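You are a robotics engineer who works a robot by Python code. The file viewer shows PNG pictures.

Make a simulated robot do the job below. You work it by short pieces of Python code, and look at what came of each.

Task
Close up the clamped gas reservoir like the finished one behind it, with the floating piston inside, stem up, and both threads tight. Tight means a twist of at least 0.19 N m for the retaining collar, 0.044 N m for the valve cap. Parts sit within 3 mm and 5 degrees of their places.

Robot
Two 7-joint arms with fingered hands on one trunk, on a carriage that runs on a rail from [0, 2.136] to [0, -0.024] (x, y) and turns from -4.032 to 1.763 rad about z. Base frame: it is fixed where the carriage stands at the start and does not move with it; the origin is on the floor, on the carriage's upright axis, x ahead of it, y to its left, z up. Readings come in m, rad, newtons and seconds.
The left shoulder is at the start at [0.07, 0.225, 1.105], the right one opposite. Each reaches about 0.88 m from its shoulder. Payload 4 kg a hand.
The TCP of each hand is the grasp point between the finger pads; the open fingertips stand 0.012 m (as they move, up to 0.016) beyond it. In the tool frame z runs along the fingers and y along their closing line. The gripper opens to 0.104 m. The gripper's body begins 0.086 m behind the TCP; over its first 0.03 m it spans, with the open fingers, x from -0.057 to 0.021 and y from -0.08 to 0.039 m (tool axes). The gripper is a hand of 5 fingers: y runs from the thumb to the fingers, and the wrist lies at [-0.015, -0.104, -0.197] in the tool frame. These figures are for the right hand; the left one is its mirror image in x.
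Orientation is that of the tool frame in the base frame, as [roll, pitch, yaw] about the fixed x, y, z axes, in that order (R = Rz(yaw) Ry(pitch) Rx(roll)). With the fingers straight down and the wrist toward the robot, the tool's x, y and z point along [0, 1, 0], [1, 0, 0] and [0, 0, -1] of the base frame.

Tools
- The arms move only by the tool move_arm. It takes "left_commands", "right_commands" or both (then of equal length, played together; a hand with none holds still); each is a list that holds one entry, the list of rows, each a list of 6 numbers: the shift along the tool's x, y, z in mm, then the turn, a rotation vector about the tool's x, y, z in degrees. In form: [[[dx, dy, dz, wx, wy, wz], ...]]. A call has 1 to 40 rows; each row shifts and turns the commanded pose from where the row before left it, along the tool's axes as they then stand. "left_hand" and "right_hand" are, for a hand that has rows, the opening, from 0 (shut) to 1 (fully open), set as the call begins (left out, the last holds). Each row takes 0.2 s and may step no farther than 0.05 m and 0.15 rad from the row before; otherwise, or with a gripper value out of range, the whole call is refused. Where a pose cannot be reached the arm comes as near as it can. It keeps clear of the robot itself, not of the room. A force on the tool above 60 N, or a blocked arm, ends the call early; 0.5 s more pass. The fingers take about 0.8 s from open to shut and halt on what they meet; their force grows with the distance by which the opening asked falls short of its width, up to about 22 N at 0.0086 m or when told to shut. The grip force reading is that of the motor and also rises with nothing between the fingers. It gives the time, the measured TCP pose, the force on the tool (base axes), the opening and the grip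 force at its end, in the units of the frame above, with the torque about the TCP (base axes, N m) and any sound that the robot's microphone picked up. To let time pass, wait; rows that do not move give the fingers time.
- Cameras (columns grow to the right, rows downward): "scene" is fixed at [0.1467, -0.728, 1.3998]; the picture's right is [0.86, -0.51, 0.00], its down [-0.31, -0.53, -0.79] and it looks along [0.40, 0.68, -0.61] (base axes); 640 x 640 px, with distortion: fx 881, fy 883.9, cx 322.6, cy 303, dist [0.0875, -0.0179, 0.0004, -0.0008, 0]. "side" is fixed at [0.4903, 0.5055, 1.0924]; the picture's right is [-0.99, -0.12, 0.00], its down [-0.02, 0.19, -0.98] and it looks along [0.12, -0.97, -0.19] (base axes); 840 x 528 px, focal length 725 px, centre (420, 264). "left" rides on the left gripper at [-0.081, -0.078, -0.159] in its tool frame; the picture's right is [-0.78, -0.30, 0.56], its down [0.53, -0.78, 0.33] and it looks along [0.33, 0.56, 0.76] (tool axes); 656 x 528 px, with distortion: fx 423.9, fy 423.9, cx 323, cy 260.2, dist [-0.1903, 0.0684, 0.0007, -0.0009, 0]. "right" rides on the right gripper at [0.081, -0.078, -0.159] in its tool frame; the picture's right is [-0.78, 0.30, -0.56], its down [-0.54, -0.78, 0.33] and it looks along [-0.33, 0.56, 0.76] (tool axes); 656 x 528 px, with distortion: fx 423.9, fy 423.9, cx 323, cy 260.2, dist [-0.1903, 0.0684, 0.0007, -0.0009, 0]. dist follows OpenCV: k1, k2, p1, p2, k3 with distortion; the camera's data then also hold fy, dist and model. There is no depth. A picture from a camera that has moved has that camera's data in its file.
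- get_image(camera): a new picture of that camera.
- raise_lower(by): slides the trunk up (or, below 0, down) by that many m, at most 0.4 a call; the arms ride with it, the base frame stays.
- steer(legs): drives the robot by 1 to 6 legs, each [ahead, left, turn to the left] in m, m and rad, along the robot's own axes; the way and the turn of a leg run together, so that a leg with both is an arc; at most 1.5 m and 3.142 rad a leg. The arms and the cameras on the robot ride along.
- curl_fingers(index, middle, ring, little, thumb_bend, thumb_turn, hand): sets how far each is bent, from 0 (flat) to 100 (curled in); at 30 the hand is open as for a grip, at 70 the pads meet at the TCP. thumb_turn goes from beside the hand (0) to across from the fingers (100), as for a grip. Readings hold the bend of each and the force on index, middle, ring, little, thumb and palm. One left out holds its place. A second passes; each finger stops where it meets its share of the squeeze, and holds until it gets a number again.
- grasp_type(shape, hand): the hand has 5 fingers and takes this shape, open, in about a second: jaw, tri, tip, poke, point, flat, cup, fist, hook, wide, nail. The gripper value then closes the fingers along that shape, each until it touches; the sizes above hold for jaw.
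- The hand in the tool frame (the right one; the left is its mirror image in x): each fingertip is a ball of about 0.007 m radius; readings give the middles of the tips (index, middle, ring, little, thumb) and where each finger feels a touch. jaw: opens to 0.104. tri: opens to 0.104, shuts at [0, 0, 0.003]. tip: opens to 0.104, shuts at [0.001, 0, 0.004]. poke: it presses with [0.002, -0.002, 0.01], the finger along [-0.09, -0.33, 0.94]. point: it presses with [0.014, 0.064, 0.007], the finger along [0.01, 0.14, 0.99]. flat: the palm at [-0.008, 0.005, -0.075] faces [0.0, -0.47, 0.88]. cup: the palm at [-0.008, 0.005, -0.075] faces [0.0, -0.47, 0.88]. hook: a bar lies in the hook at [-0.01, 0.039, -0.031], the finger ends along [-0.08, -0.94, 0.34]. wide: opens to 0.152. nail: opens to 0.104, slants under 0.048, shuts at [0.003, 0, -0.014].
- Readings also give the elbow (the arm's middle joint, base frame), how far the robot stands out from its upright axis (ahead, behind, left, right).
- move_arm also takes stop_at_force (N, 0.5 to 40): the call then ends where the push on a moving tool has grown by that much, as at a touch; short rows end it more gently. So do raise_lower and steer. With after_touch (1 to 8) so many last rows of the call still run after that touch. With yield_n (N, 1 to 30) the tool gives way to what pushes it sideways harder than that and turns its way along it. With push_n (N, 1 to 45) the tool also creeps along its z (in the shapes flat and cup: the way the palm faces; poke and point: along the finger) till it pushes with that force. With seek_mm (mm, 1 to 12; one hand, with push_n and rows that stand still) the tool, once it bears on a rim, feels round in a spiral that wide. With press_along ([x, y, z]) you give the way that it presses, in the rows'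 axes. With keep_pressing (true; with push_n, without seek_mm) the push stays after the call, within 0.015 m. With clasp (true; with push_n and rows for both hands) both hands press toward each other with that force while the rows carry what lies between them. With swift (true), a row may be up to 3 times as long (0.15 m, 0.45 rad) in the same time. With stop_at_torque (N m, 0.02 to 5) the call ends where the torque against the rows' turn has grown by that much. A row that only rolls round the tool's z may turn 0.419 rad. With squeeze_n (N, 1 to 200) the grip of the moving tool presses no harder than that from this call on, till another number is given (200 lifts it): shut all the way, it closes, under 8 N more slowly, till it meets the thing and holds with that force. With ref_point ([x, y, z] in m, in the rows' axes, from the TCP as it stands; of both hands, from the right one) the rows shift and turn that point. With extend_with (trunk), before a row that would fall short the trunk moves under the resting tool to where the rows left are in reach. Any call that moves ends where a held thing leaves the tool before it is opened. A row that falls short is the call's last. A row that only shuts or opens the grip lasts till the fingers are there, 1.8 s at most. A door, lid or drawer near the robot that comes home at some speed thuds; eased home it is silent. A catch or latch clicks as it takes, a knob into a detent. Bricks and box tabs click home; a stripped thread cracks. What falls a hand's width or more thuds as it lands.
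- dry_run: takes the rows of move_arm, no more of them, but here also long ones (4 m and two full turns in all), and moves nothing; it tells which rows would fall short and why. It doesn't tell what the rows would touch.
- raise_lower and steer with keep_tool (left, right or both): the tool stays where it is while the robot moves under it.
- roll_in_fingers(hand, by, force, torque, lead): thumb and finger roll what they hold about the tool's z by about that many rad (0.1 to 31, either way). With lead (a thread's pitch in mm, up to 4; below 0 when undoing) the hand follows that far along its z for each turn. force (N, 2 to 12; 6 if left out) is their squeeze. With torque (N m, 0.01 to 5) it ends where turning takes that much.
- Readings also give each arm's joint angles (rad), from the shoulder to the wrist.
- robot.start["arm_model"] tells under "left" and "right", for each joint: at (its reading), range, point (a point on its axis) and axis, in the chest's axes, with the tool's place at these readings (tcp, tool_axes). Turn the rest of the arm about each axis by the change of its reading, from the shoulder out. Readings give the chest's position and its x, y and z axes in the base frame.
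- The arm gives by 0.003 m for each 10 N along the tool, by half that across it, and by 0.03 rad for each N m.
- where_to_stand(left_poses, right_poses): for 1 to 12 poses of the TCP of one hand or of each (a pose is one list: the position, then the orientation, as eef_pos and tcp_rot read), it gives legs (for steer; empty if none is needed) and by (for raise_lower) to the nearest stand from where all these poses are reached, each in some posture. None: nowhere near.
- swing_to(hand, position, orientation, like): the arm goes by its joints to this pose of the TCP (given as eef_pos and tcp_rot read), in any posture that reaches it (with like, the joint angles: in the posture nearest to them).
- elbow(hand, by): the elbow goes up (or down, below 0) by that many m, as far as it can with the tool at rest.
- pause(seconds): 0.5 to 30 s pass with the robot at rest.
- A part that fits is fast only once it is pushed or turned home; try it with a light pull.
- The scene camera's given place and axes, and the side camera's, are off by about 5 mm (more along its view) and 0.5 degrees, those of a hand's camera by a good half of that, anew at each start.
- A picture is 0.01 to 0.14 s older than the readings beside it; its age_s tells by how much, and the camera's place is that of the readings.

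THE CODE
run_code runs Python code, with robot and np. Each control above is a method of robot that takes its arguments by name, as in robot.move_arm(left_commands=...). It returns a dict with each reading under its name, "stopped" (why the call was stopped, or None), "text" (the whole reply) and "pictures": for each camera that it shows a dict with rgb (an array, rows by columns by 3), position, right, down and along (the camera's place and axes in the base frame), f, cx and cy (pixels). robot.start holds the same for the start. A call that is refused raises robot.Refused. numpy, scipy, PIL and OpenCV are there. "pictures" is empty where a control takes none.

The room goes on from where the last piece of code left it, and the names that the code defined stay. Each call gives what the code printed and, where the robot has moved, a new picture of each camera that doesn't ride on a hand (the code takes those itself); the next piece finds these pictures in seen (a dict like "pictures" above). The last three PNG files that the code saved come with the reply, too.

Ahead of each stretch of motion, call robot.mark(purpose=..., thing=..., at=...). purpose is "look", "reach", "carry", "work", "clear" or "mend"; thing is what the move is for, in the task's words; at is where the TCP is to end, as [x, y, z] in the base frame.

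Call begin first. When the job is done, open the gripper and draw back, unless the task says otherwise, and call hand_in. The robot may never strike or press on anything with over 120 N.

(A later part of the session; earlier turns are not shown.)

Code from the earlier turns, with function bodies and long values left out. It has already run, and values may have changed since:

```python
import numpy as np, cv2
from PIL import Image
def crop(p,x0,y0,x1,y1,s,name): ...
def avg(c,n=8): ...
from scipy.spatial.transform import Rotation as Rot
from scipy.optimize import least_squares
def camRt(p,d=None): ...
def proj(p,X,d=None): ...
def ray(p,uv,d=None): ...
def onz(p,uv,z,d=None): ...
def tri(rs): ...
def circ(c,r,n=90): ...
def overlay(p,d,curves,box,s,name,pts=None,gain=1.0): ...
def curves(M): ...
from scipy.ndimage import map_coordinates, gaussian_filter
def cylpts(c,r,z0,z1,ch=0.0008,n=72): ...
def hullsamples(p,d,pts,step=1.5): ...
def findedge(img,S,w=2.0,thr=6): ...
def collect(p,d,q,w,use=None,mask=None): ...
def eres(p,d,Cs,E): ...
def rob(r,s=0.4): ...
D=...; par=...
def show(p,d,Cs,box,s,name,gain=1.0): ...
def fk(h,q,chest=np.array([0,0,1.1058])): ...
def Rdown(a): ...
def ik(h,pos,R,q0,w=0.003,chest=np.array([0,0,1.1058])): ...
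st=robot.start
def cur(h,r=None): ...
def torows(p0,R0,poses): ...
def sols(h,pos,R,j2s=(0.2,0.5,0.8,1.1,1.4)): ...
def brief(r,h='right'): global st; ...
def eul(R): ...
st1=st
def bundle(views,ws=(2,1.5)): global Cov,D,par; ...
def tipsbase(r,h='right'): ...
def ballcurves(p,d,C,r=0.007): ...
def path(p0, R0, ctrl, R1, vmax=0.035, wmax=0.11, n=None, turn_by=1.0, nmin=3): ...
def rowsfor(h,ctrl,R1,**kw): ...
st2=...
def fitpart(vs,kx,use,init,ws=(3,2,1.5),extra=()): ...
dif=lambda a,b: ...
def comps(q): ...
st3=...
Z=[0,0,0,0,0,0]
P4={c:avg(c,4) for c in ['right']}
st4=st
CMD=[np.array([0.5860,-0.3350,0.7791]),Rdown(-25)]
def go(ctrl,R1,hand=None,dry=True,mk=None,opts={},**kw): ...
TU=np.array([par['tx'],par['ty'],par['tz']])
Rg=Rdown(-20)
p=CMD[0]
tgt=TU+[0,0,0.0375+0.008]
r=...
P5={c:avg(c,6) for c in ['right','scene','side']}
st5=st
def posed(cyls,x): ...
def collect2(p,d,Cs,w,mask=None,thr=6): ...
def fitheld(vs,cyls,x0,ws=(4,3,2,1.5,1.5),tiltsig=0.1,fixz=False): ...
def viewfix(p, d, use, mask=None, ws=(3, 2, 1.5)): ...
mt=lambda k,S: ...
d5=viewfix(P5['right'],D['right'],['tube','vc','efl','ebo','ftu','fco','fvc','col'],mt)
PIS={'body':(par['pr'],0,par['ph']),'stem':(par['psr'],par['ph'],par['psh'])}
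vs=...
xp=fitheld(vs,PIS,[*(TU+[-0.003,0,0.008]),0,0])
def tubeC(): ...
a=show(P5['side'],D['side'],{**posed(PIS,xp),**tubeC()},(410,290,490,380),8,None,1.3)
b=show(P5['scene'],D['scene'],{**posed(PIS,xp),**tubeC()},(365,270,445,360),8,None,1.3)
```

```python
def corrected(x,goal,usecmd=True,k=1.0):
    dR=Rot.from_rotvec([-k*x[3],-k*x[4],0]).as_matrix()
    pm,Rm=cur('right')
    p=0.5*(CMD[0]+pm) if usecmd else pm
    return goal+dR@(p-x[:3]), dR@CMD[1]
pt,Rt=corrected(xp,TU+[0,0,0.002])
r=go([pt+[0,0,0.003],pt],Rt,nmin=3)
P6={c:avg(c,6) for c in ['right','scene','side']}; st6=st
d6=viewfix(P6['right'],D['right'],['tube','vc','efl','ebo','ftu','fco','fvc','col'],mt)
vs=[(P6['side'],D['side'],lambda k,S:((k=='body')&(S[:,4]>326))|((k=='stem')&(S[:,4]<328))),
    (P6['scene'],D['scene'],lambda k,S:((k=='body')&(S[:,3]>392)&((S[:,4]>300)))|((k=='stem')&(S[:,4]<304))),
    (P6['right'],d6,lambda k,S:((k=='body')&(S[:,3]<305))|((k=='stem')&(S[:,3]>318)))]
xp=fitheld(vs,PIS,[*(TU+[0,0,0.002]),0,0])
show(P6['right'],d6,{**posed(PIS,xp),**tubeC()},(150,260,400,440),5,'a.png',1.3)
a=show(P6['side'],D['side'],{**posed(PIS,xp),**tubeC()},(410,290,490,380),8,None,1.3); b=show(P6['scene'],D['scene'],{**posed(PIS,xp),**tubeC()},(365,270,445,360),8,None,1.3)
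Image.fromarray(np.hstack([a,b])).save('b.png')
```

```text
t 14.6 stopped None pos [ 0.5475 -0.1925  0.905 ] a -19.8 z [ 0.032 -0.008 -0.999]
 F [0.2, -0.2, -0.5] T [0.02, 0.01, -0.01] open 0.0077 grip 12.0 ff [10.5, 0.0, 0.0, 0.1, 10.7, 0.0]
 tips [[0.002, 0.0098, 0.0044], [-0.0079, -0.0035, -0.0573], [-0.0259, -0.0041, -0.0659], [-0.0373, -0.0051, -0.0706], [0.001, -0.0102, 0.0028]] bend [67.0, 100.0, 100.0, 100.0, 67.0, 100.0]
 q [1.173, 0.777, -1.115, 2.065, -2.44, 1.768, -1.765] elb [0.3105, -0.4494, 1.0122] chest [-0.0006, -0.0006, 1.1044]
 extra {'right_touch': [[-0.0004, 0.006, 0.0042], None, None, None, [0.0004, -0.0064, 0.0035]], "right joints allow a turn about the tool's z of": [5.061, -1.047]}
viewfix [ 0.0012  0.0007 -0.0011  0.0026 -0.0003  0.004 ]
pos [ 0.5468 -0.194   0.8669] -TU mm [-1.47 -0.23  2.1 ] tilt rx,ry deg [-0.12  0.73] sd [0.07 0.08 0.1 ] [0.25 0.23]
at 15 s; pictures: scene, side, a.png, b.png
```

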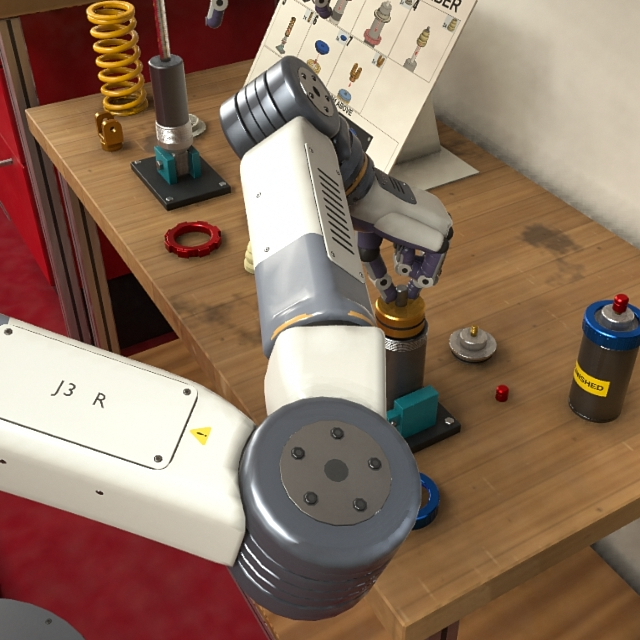

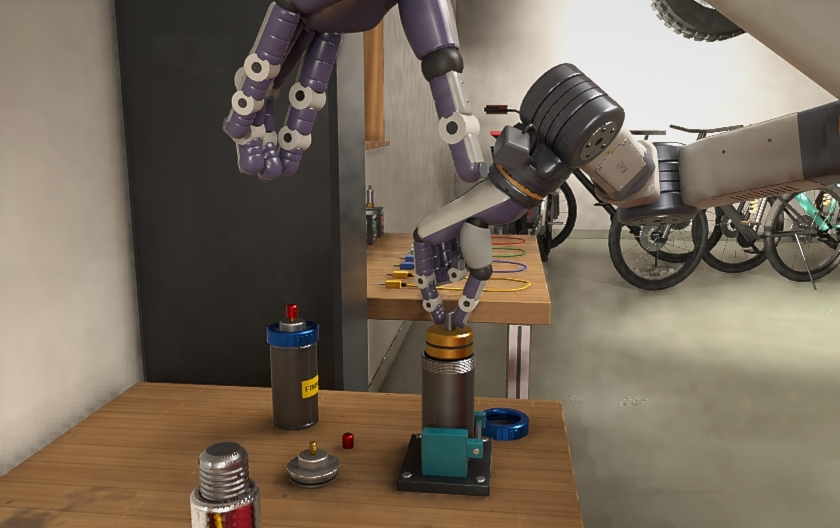

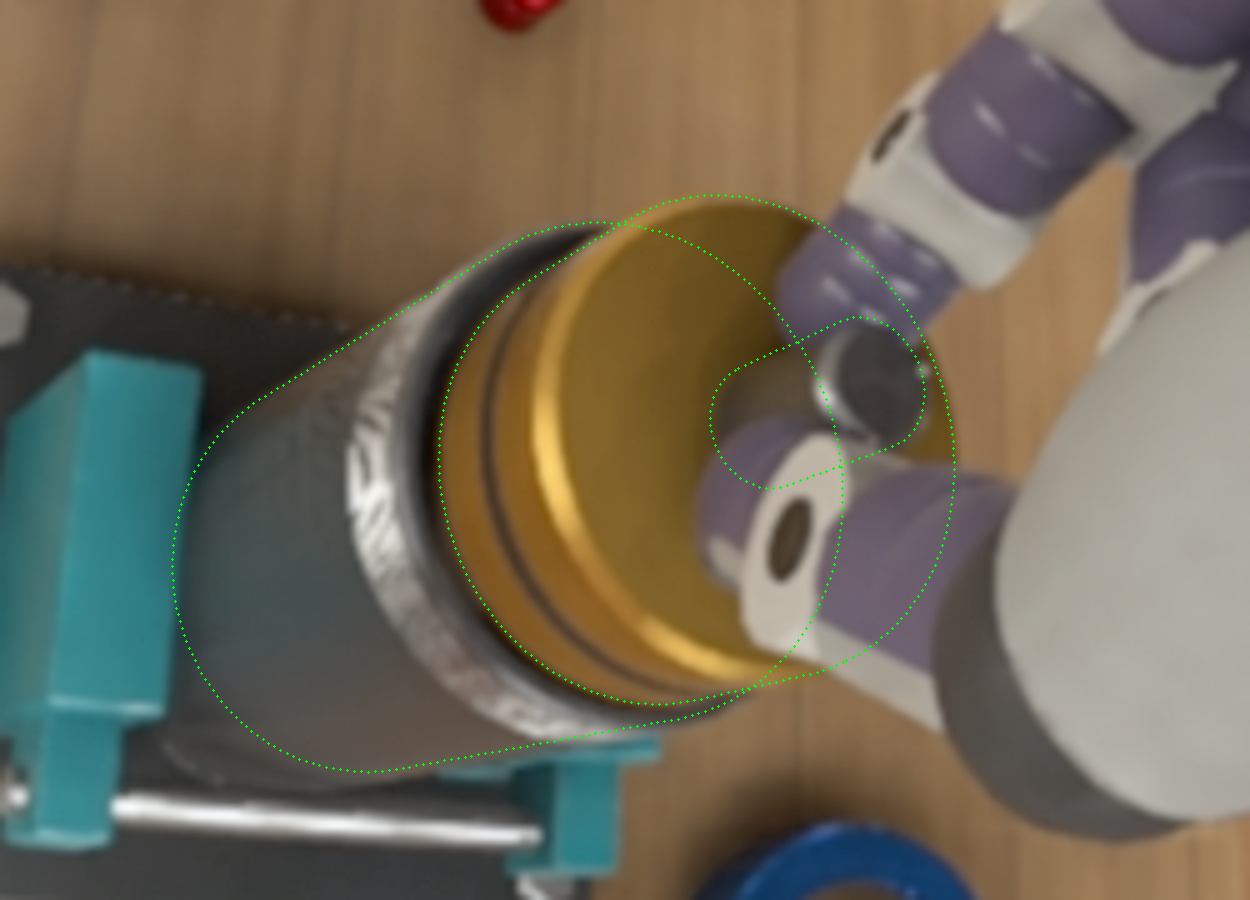

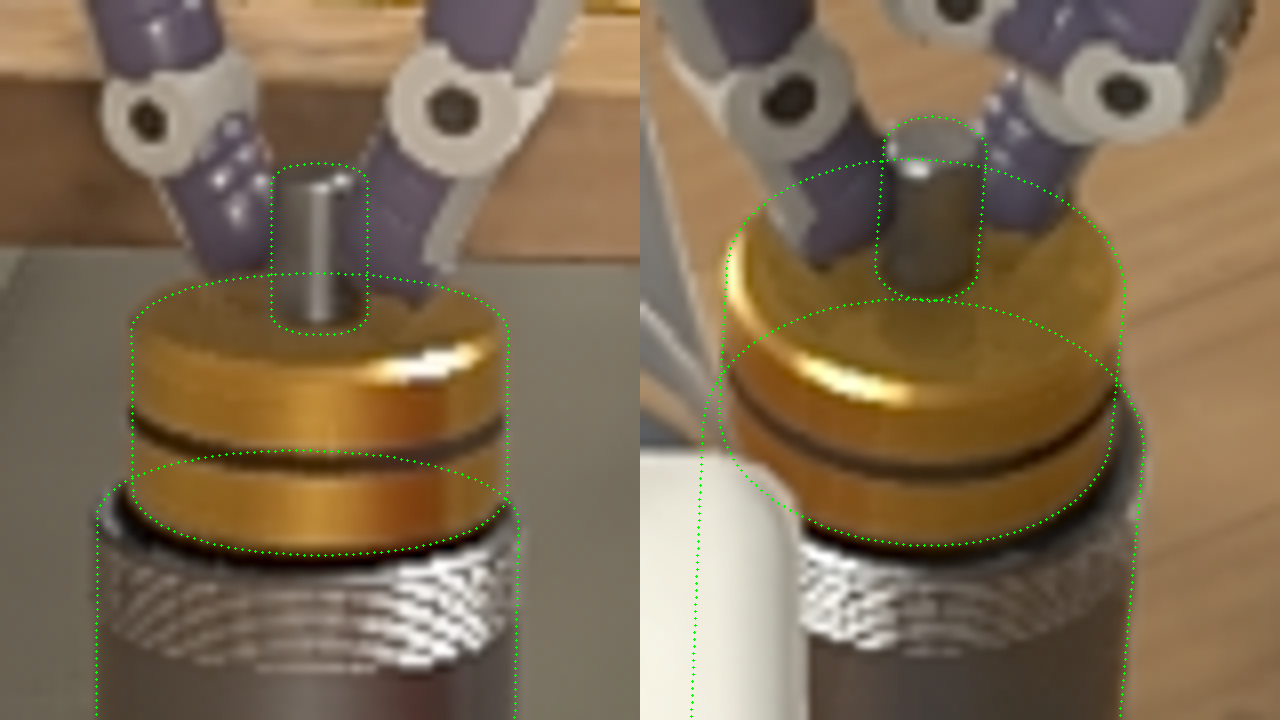

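```python
p,R=CMD; q0=p+[0.0015,0.0002,0]
poses=[(q0+[0,0,-dz/1000],R) for dz in (0.3,1.5,3.5,6,10,15,20,25,30,34,36)]
r=robot.move_arm(right_commands=torows(p,R,poses),stop_at_force=4); brief(r)
CMD[:]=cur('right') if r['stopped'] else poses[-1]
P7={c:avg(c,3) for c in ['right','scene','side']}
a=overlay(P7['side'],D['side'],[],(410,300,490,390),8,None,gain=1.3); b=overlay(P7['scene'],D['scene'],[],(365,275,445,365),8,None,gain=1.3)
Image.fromarray(np.hstack([a,b])).save('b.png'); overlay(P7['right'],D['right'],[],(200,240,450,440),4,'a.png',gain=1.5);
```

```text
t 17.3 stopped None pos [ 0.5505 -0.193   0.8668] a -19.9 z [ 0.035 -0.01  -0.999]
 F [-0.9, 0.6, -0.3] T [-0.01, -0.01, 0.01] open 0.0083 grip 12.4 ff [10.0, 0.0, 0.0, 0.1, 10.7, 0.1]
 tips [[0.002, 0.0098, 0.0044], [-0.0079, -0.0035, -0.0573], [-0.0259, -0.0041, -0.0659], [-0.0373, -0.0051, -0.0706], [-0.0003, -0.0117, 0.0023]] bend [67.0, 100.0, 100.0, 100.0, 66.0, 100.0]
 q [1.115, 0.782, -1.161, 2.047, -2.508, 1.7, -1.742] elb [0.3021, -0.4498, 0.9955] chest [-0.0007, -0.0006, 1.1044]
 extra {'right_touch': [[0.0002, 0.0044, 0.0038], None, None, None, [-0.0005, -0.0065, 0.0029]], "right joints allow a turn about the tool's z of": [4.887, -1.047]}
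at 17 s; pictures: scene, side, b.png, a.png
```

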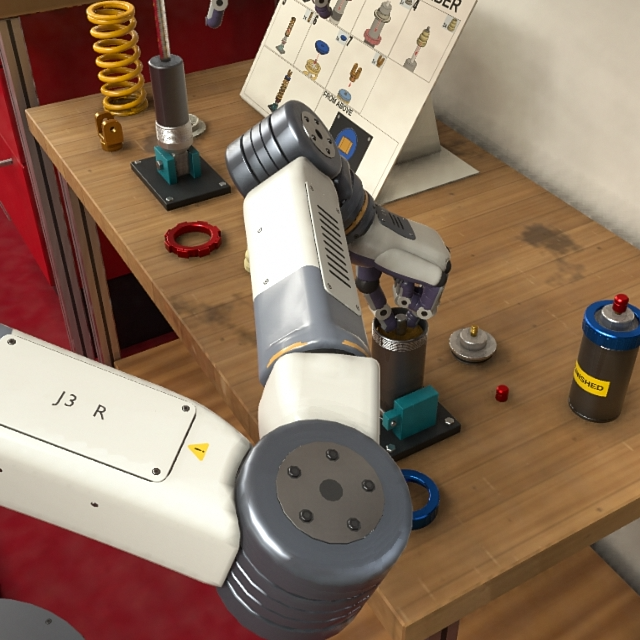

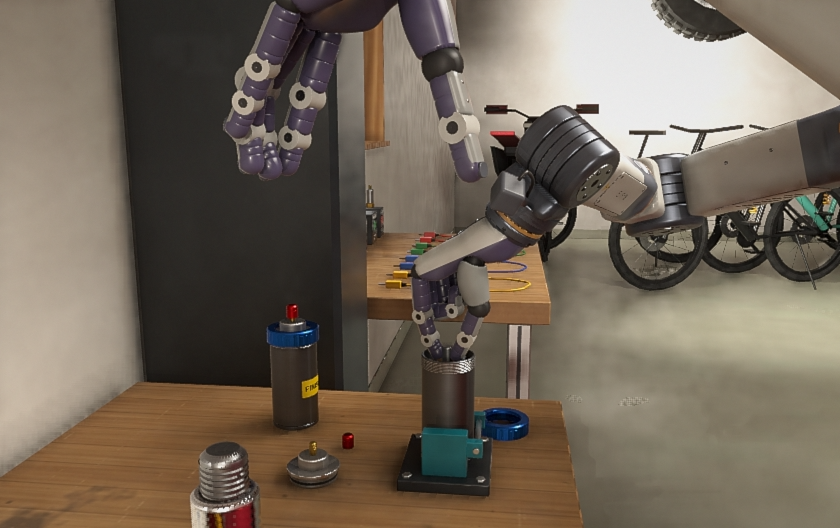

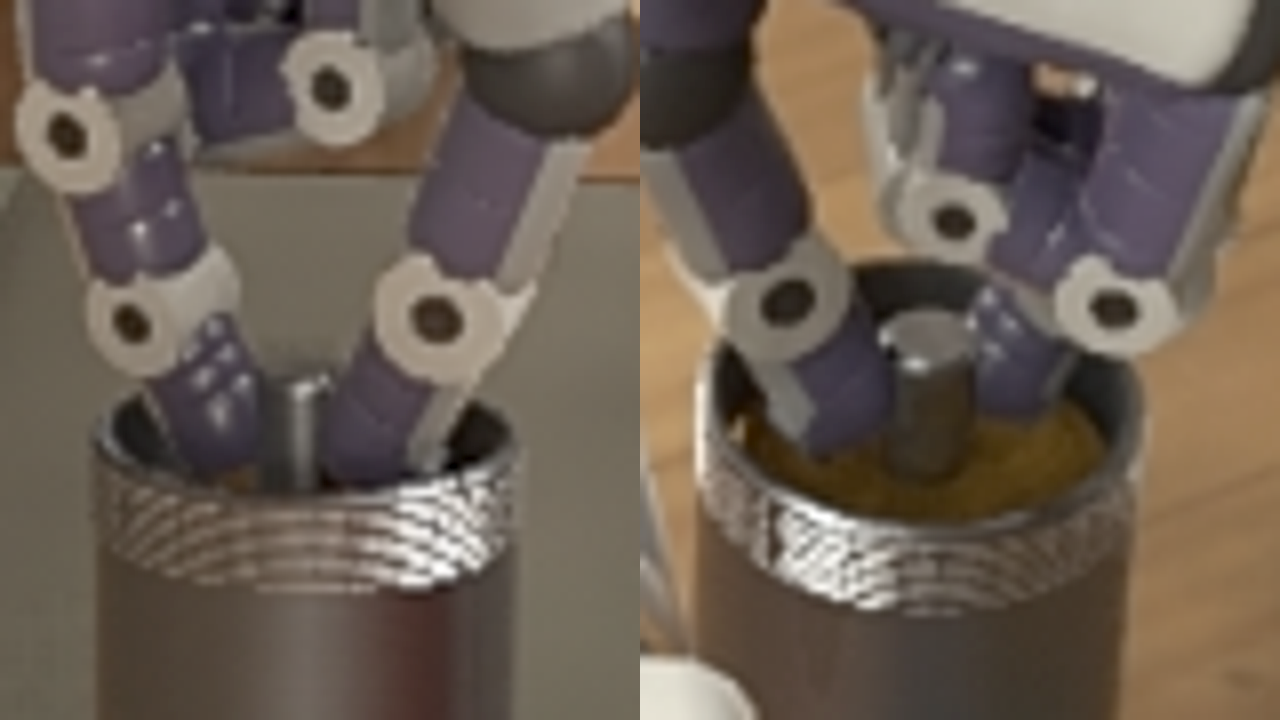

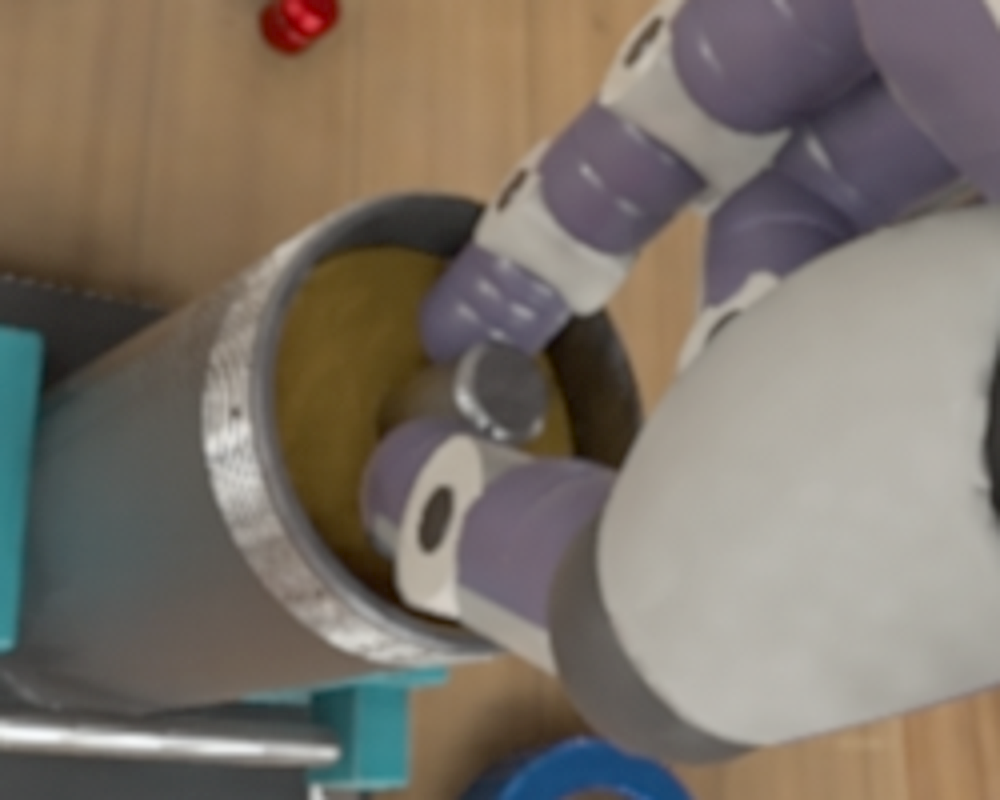

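```python
robot.mark(purpose='clear',thing='floating piston',at=[0.549,-0.193,0.867])
r=robot.move_arm(right_commands=[[Z]],right_hand=0.155); brief(r); print([l for l in r['text'].split('\n') if 'sound' in l or 'hear' in l])
P8={c:avg(c,3) for c in ['right','scene','side']}
a=overlay(P8['side'],D['side'],[],(410,300,490,390),8,None,gain=1.3); b=overlay(P8['scene'],D['scene'],[],(365,275,445,365),8,None,gain=1.8)
Image.fromarray(np.hstack([a,b])).save('b.png'); overlay(P8['right'],D['right'],[],(200,240,450,440),4,'a.png',gain=2);
```

```text
t 18.6 stopped None pos [ 0.5505 -0.1929  0.8671] a -19.9 z [ 0.035 -0.01  -0.999]
 F [0.3, 0.6, -0.7] T [0.01, -0.02, -0.01] open 0.0171 grip 0.0 ff [0.1, 0.0, 0.0, 0.0, 0.0, 0.1]
 tips [[0.0002, 0.0151, 0.0046], [-0.008, -0.0044, -0.0517], [-0.0255, -0.007, -0.0579], [-0.0368, -0.0078, -0.0637], [-0.0002, -0.0161, 0.0033]] bend [63.0, 96.0, 97.0, 98.0, 63.0, 100.0]
 q [1.115, 0.78, -1.161, 2.047, -2.508, 1.7, -1.742] elb [0.3021, -0.4498, 0.9955] chest [-0.0007, -0.0006, 1.1044]
 extra {'left_mean force': [-0.04, -0.27, -0.15], 'right_mean force': [-0.08, 0.04, -0.31], "right joints allow a turn about the tool's z of": [4.887, -1.047]}
[]
at 19 s; pictures: scene, side, b.png, a.png
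```

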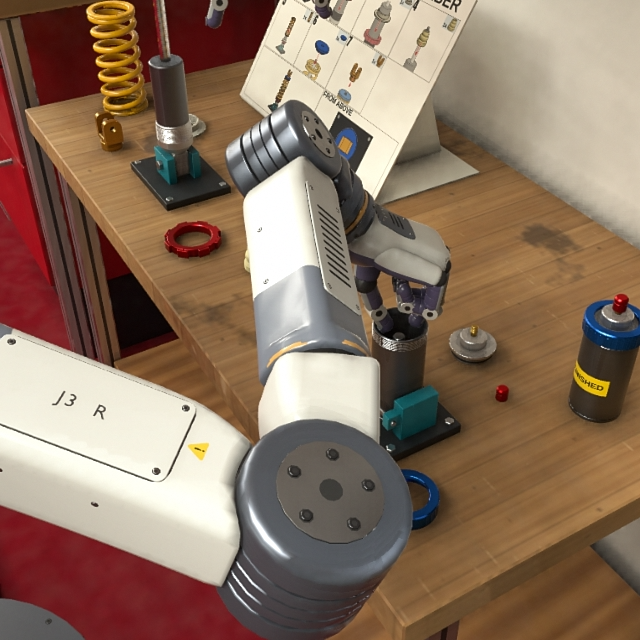

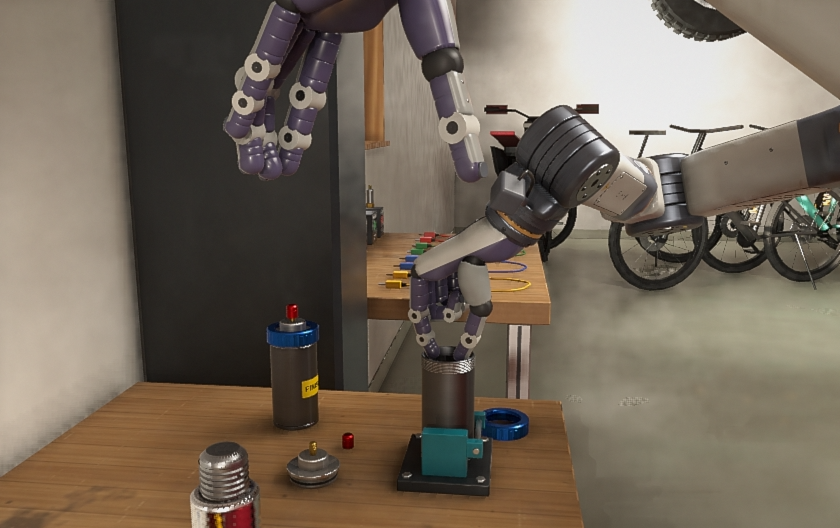

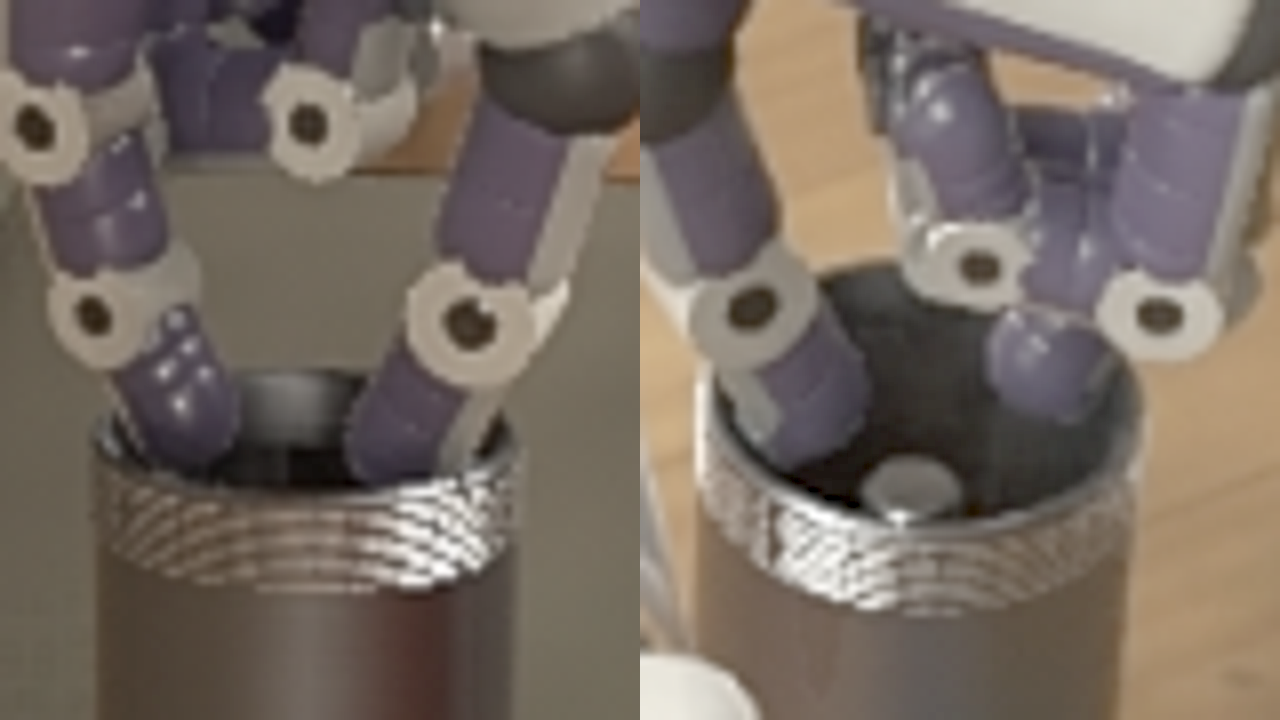

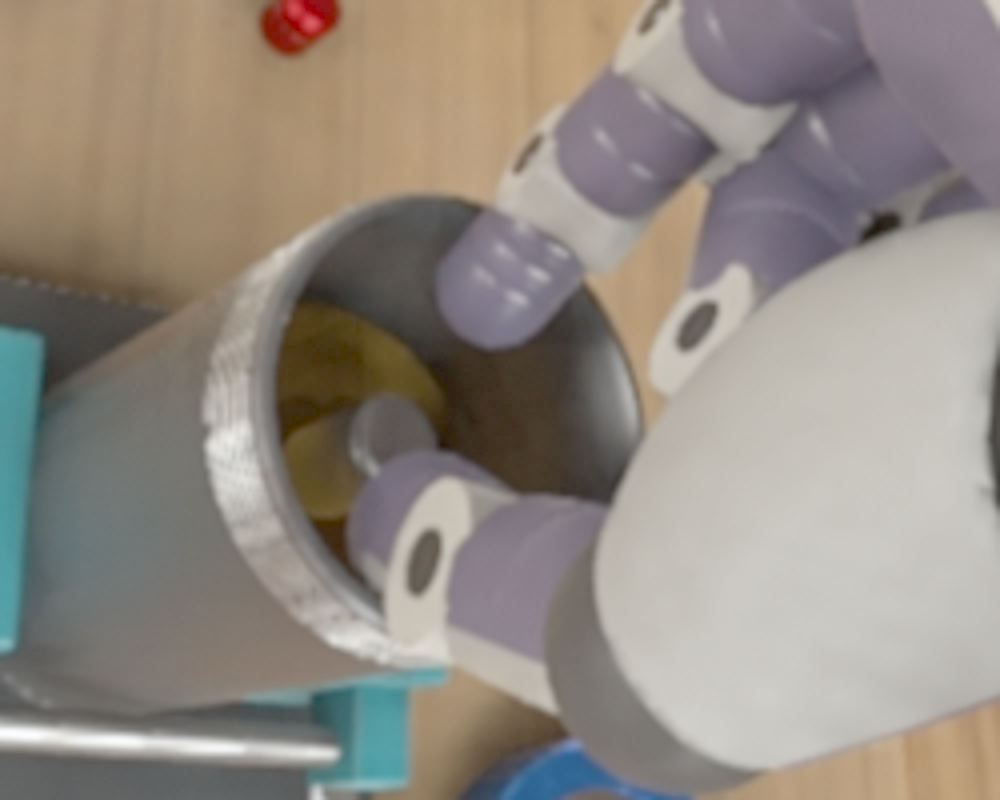

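```python
def axis_z(p,uv,d):
    c,v=ray(p,uv,d); t=((TU[:2]-c[:2])@v[:2])/(v[:2]@v[:2]); return c+t*v-TU
print('stem top rel rim',axis_z(P8['scene'],(365+272/8-.5,275+485/8-.5),D['scene']),axis_z(P8['right'],(200+396/4-.5,240+436/4-.5),d6))
EC=np.array([par['ex'],par['ey'],par['zt']])
Rg=Rdown(-25); p=CMD[0]
r=go([p+[0,0,0.04],p+[0.075,0.02,0.04],EC+[-0.01,-0.003,0.115]],Rg,mk=('reach','end cap',EC+[0,0,0.025]),vmax=0.032)
P9={c:avg(c,4) for c in ['right','scene','side']}
show(P9['right'],D['right'],{k:v for k,v in comps(par).items() if k in('efl','ebo','est','vc','fco','fvc','ftu')},(0,0,656,528),2,'a.png');
```

```text
stem top rel rim [-0.0005  0.0004 -0.0145] [-0.     -0.     -0.0137]
t 20.7 stopped None pos [ 0.6668 -0.1577  0.8543] a -24.7 z [ 0.001  0.002 -1.   ]
 F [0.0, -0.2, -0.9] T [-0.01, 0.02, 0.01] open 0.0166 grip 0.1 ff [0.0, 0.1, 0.0, 0.0, 0.0, 0.2]
 tips [[0.0017, 0.0149, 0.0043], [-0.0089, -0.0042, -0.047], [-0.0249, -0.0068, -0.0549], [-0.0352, -0.0094, -0.0616], [-0.0002, -0.0161, 0.0033]] bend [63.0, 93.0, 95.0, 96.0, 63.0, 100.0]
 q [1.25, 0.503, -1.243, 1.508, -2.494, 1.567, -1.817] elb [0.3651, -0.369, 1.0132] chest [-0.0005, -0.0013, 1.104]
 extra {"right joints allow a turn about the tool's z of": [1.571, -1.047]}
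at 21 s; pictures: scene, side, a.png
```

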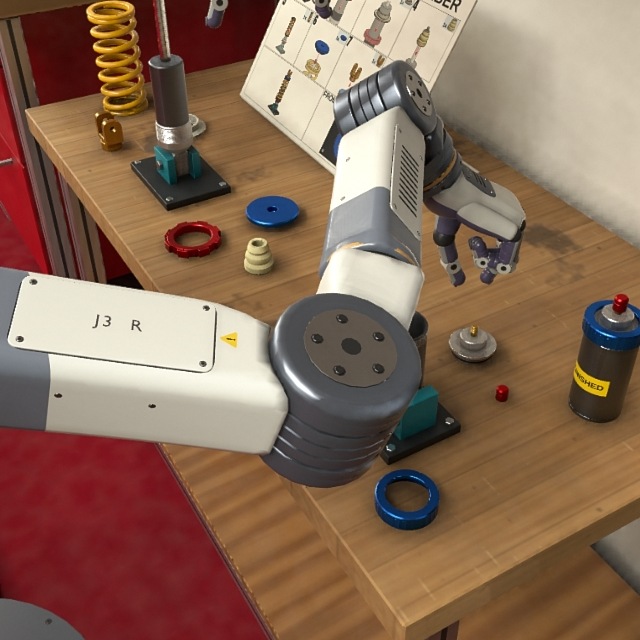

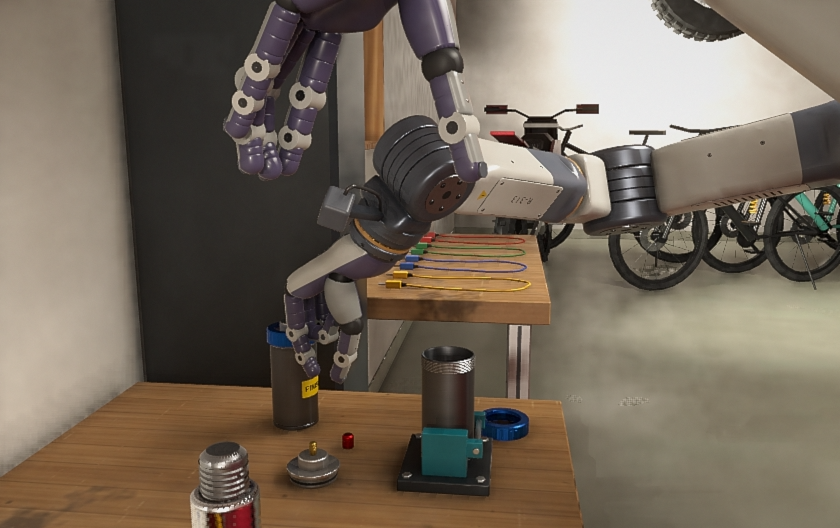

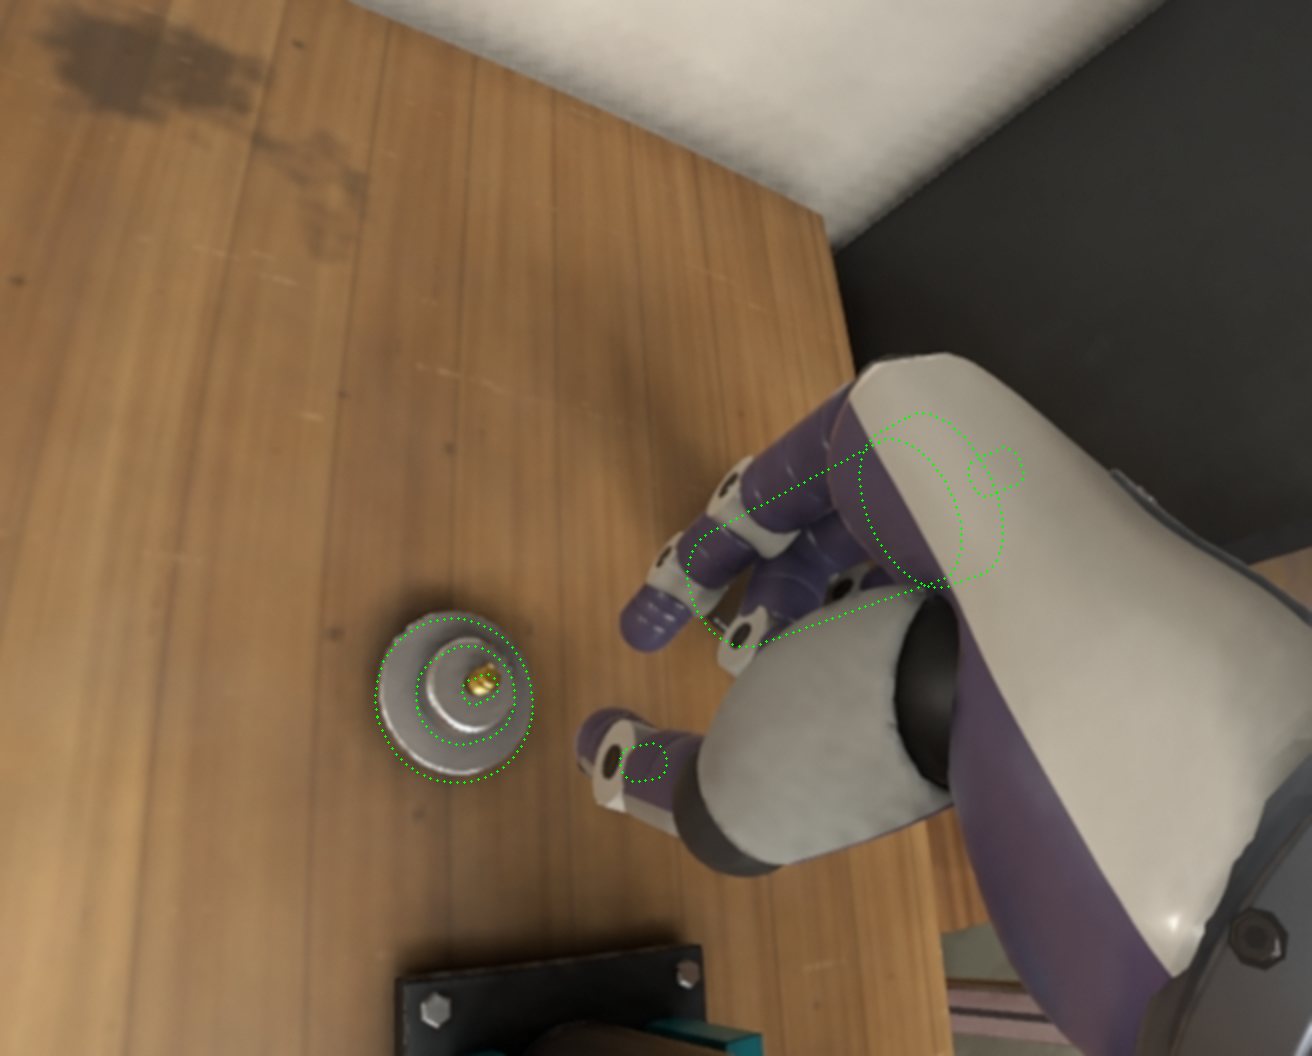

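```python
x=fitpart([(P9['right'],D['right'],None)],['ex','ey'],['efl','ebo','est'],[par['ex']+0.002,par['ey']]); print(x,EC, CMD[0])
T=tipsbase(st)[[0,4]]
a=overlay(P9['side'],D['side'],ballcurves(P9['side'],D['side'],T),(290,330,370,400),9,None,gain=1.6)
b=overlay(P9['scene'],D['scene'],ballcurves(P9['scene'],D['scene'],T),(435,235,515,305),9,None,gain=1.6)
Image.fromarray(np.hstack([a,b])).save('a.png')
for nm,s_ in [('0',robot.start),('1',st1),('2',st2),('3',st3),('4',st4),('5',st5),('6',st6),('9',st)]:
    pf,Rf,_=fk('right',np.array(s_['right_joint angles']),np.array(s_['chest position'])); print(nm,((pf-s_['right_eef_pos'])*1000).round(1))
```

```text
[ 0.6824 -0.1546] [ 0.6799 -0.1546  0.7414] [ 0.6699 -0.1576  0.8564]
0 [ 1.   0.4 -0.1]
1 [ 0.4  1.6 -0.4]
2 [-0.8 -0.4  0.2]
3 [ 0.  -0.3 -0.1]
4 [-1.   0.1  0.5]
5 [-0.3 -0.8  0.1]
6 [ 0.6 -1.4 -0.6]
9 [ 0.5 -1.4  2.1]
at 21 s; pictures: a.png
```

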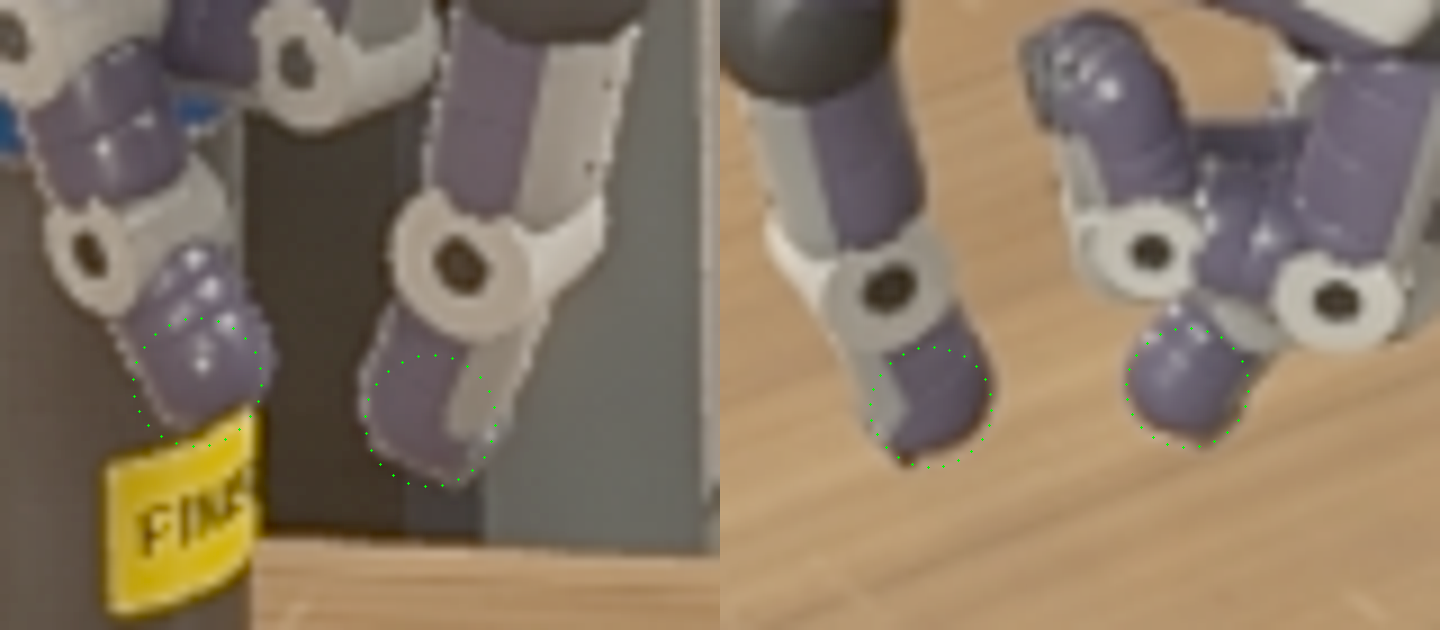

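```python
gp=EC+[0.001,0,0.0275]
r=go([gp+[0,0,0.04],gp],Rg,hand=0.44,mk=('reach','end cap'),vmax=0.022)
P10={c:avg(c,5) for c in ['right','scene','side']}
x=fitpart([(P10['right'],D['right'],lambda k,S:(S[:,3]<290)|(k!='efl'))],['ex','ey'],['efl','ebo','est'],[par['ex'],par['ey']]); p,R=cur('right'); print(x,'in tool',R.T@(np.r_[x,par['zt']+par['ebh']]-p))
T=tipsbase(st)[[0,4]]
q=dict(par); q['ex'],q['ey']=x
show(P10['right'],D['right'],{k:v for k,v in comps(q).items() if k in('efl','ebo','est')},(220,240,420,440),5,'a.png',1.4)
a=overlay(P10['side'],D['side'],ballcurves(P10['side'],D['side'],T),(270,420,360,495),8,None,gain=1.6)
b=overlay(P10['scene'],D['scene'],ballcurves(P10['scene'],D['scene'],T),(430,300,520,375),8,None,gain=1.6)
Image.fromarray(np.hstack([a,b])).save('b.png')
```

```text
t 22.4 stopped None pos [ 0.6804 -0.1541  0.7694] a -24.7 z [ 0.001  0.001 -1.   ]
 F [-0.2, 0.3, 0.7] T [-0.01, 0.01, 0.0] open 0.0417 grip 0.2 ff [0.0, 0.1, 0.0, 0.1, 0.0, 0.1]
 tips [[-0.0004, 0.0305, 0.0037], [-0.0089, -0.0042, -0.047], [-0.0249, -0.0068, -0.0549], [-0.0352, -0.0094, -0.0616], [-0.0011, -0.0304, 0.0039]] bend [52.0, 93.0, 95.0, 96.0, 54.0, 100.0]
 q [1.15, 0.454, -1.316, 1.37, -2.581, 1.396, -1.775] elb [0.3583, -0.3568, 0.9804] chest [-0.0005, -0.0012, 1.104]
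 extra {"right joints allow a turn about the tool's z of": [1.396, -0.873]}
[ 0.6811 -0.1558] in tool [-0.0012  0.0013  0.0031]
at 22 s; pictures: scene, side, a.png, b.png
```

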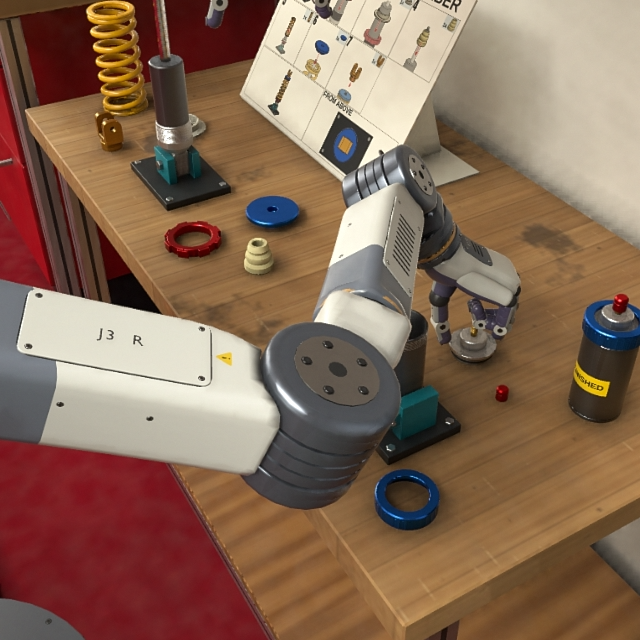

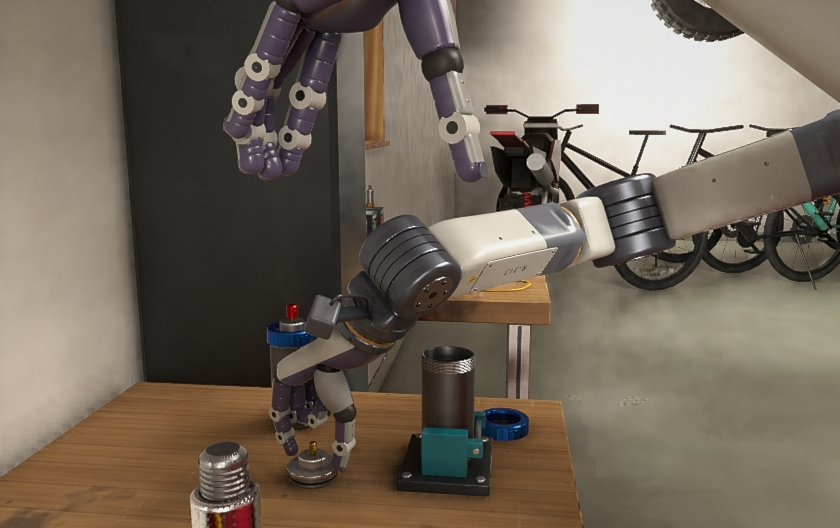

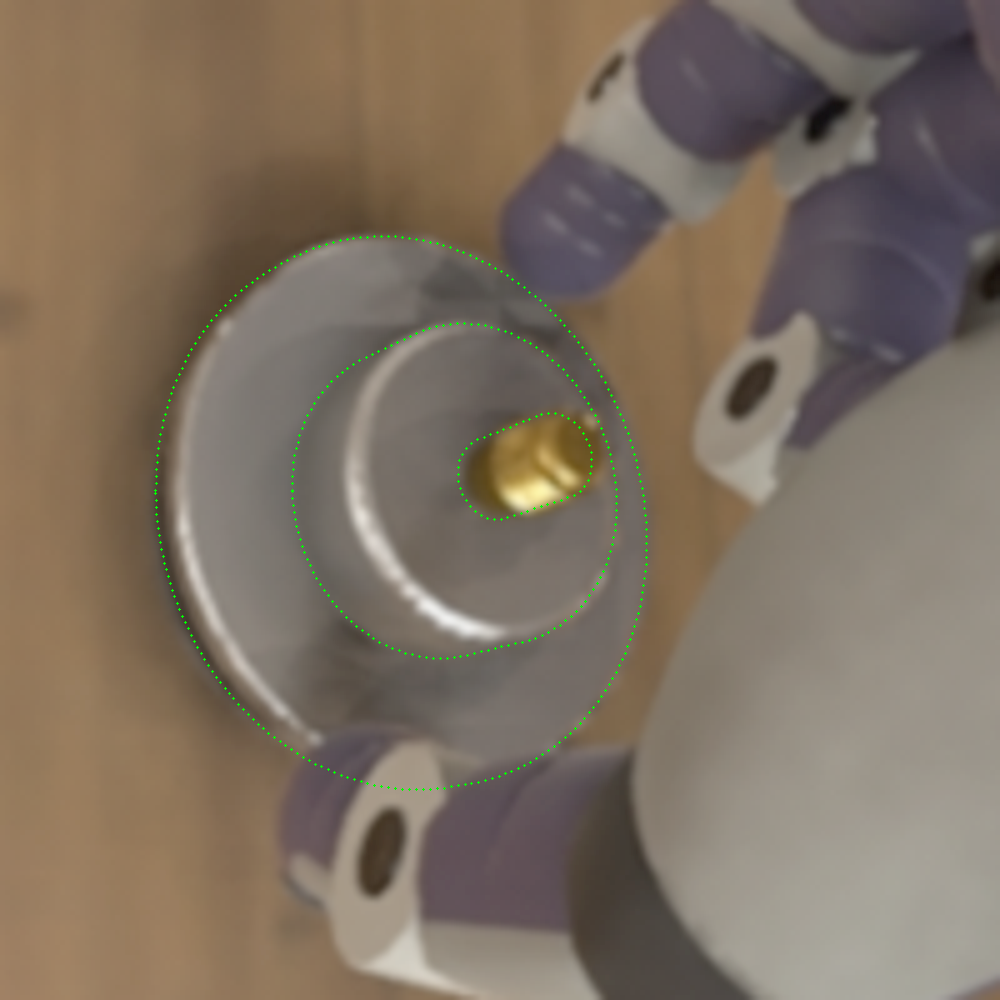

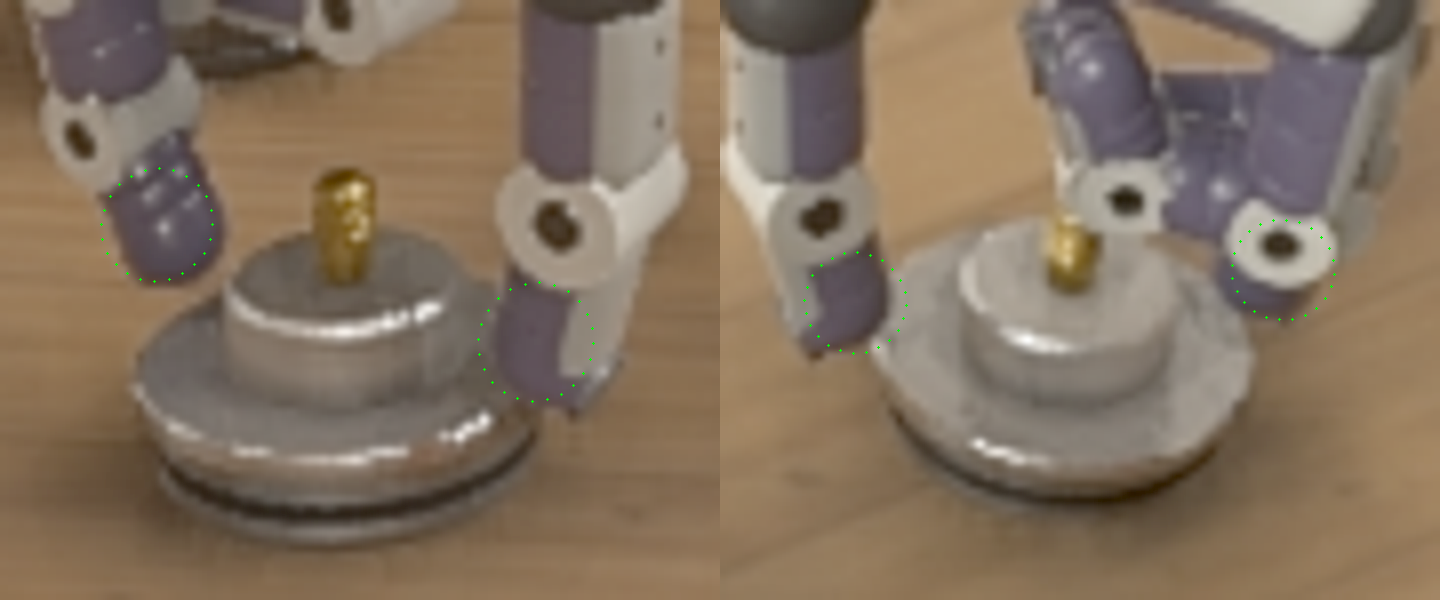

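```python
def step(d,hand=None,n=1,**opts):
    p,R=CMD; d=np.array(d,float)
    rows=[[float(v)/n for v in d]]*n
    a=dict(opts)
    if hand is not None: a['right_hand']=hand
    r=robot.move_arm(right_commands=[rows],**a)
    if r['stopped'] or 'push_n' in a: CMD[:]=cur('right',r)
    else:
        for w in rows: p=p+R@np.array(w[:3])/1000; R=R@Rot.from_rotvec(np.radians(w[3:])).as_matrix()
        CMD[:]=[p,R]
    brief(r); return r
r=step([-0.7,0.9,2.6,0,0,0],hand=0.36)
r=step(Z,hand=0.0,squeeze_n=10)
P11={c:avg(c,3) for c in ['right','scene','side']}
overlay(P11['right'],D['right'],[],(220,240,420,440),5,'a.png',gain=1.4)
a=overlay(P11['side'],D['side'],[],(270,420,360,495),8,None,gain=1.6)
b=overlay(P11['scene'],D['scene'],[],(430,300,520,375),8,None,gain=1.6)
Image.fromarray(np.hstack([a,b])).save('b.png')
```

```text
t 23.0 stopped None pos [ 0.6808 -0.1541  0.7671] a -24.8 z [-0.     0.001 -1.   ]
 F [0.4, 0.9, -0.1] T [0.0, 0.04, -0.02] open 0.0365 grip 0.1 ff [0.0, 0.0, 0.0, 0.0, 0.0, 0.0]
 tips [[0.0, 0.0258, 0.0037], [-0.0089, -0.0042, -0.047], [-0.0249, -0.0068, -0.0549], [-0.0352, -0.0094, -0.0616], [0.0006, -0.0268, 0.0032]] bend [55.0, 93.0, 95.0, 96.0, 57.0, 100.0]
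 q [1.148, 0.454, -1.318, 1.365, -2.583, 1.389, -1.775] elb [0.3594, -0.3568, 0.9831] chest [-0.0005, -0.0012, 1.104]
 extra {"right joints allow a turn about the tool's z of": [1.396, -0.873]}
t 24.1 stopped None pos [ 0.6809 -0.1544  0.7671] a -24.8 z [ 0.002  0.    -1.   ]
 F [0.1, -0.8, 1.1] T [0.02, -0.05, -0.01] open 0.0282 grip 8.2 ff [6.1, 0.0, 0.0, 0.0, 5.0, 0.0]
 tips [[0.0006, 0.0212, 0.004], [-0.0082, -0.0044, -0.051], [-0.0252, -0.0069, -0.0583], [-0.0359, -0.008, -0.0656], [0.0, -0.0194, 0.0028]] bend [59.0, 96.0, 98.0, 99.0, 60.0, 100.0]
 q [1.148, 0.454, -1.318, 1.365, -2.583, 1.389, -1.775] elb [0.3594, -0.3568, 0.9831] chest [-0.0005, -0.0012, 1.104]
 extra {'left_mean force': [0.12, -0.02, -0.11], 'right_mean force': [0.11, -0.14, 1.11], 'right_touch': [[0.0012, 0.016, 0.0051], None, None, None, [0.0016, -0.0156, 0.0044]], "right joints allow a turn about the tool's z of": [1.396, -0.873]}
at 24 s; pictures: scene, side, a.png, b.png
```

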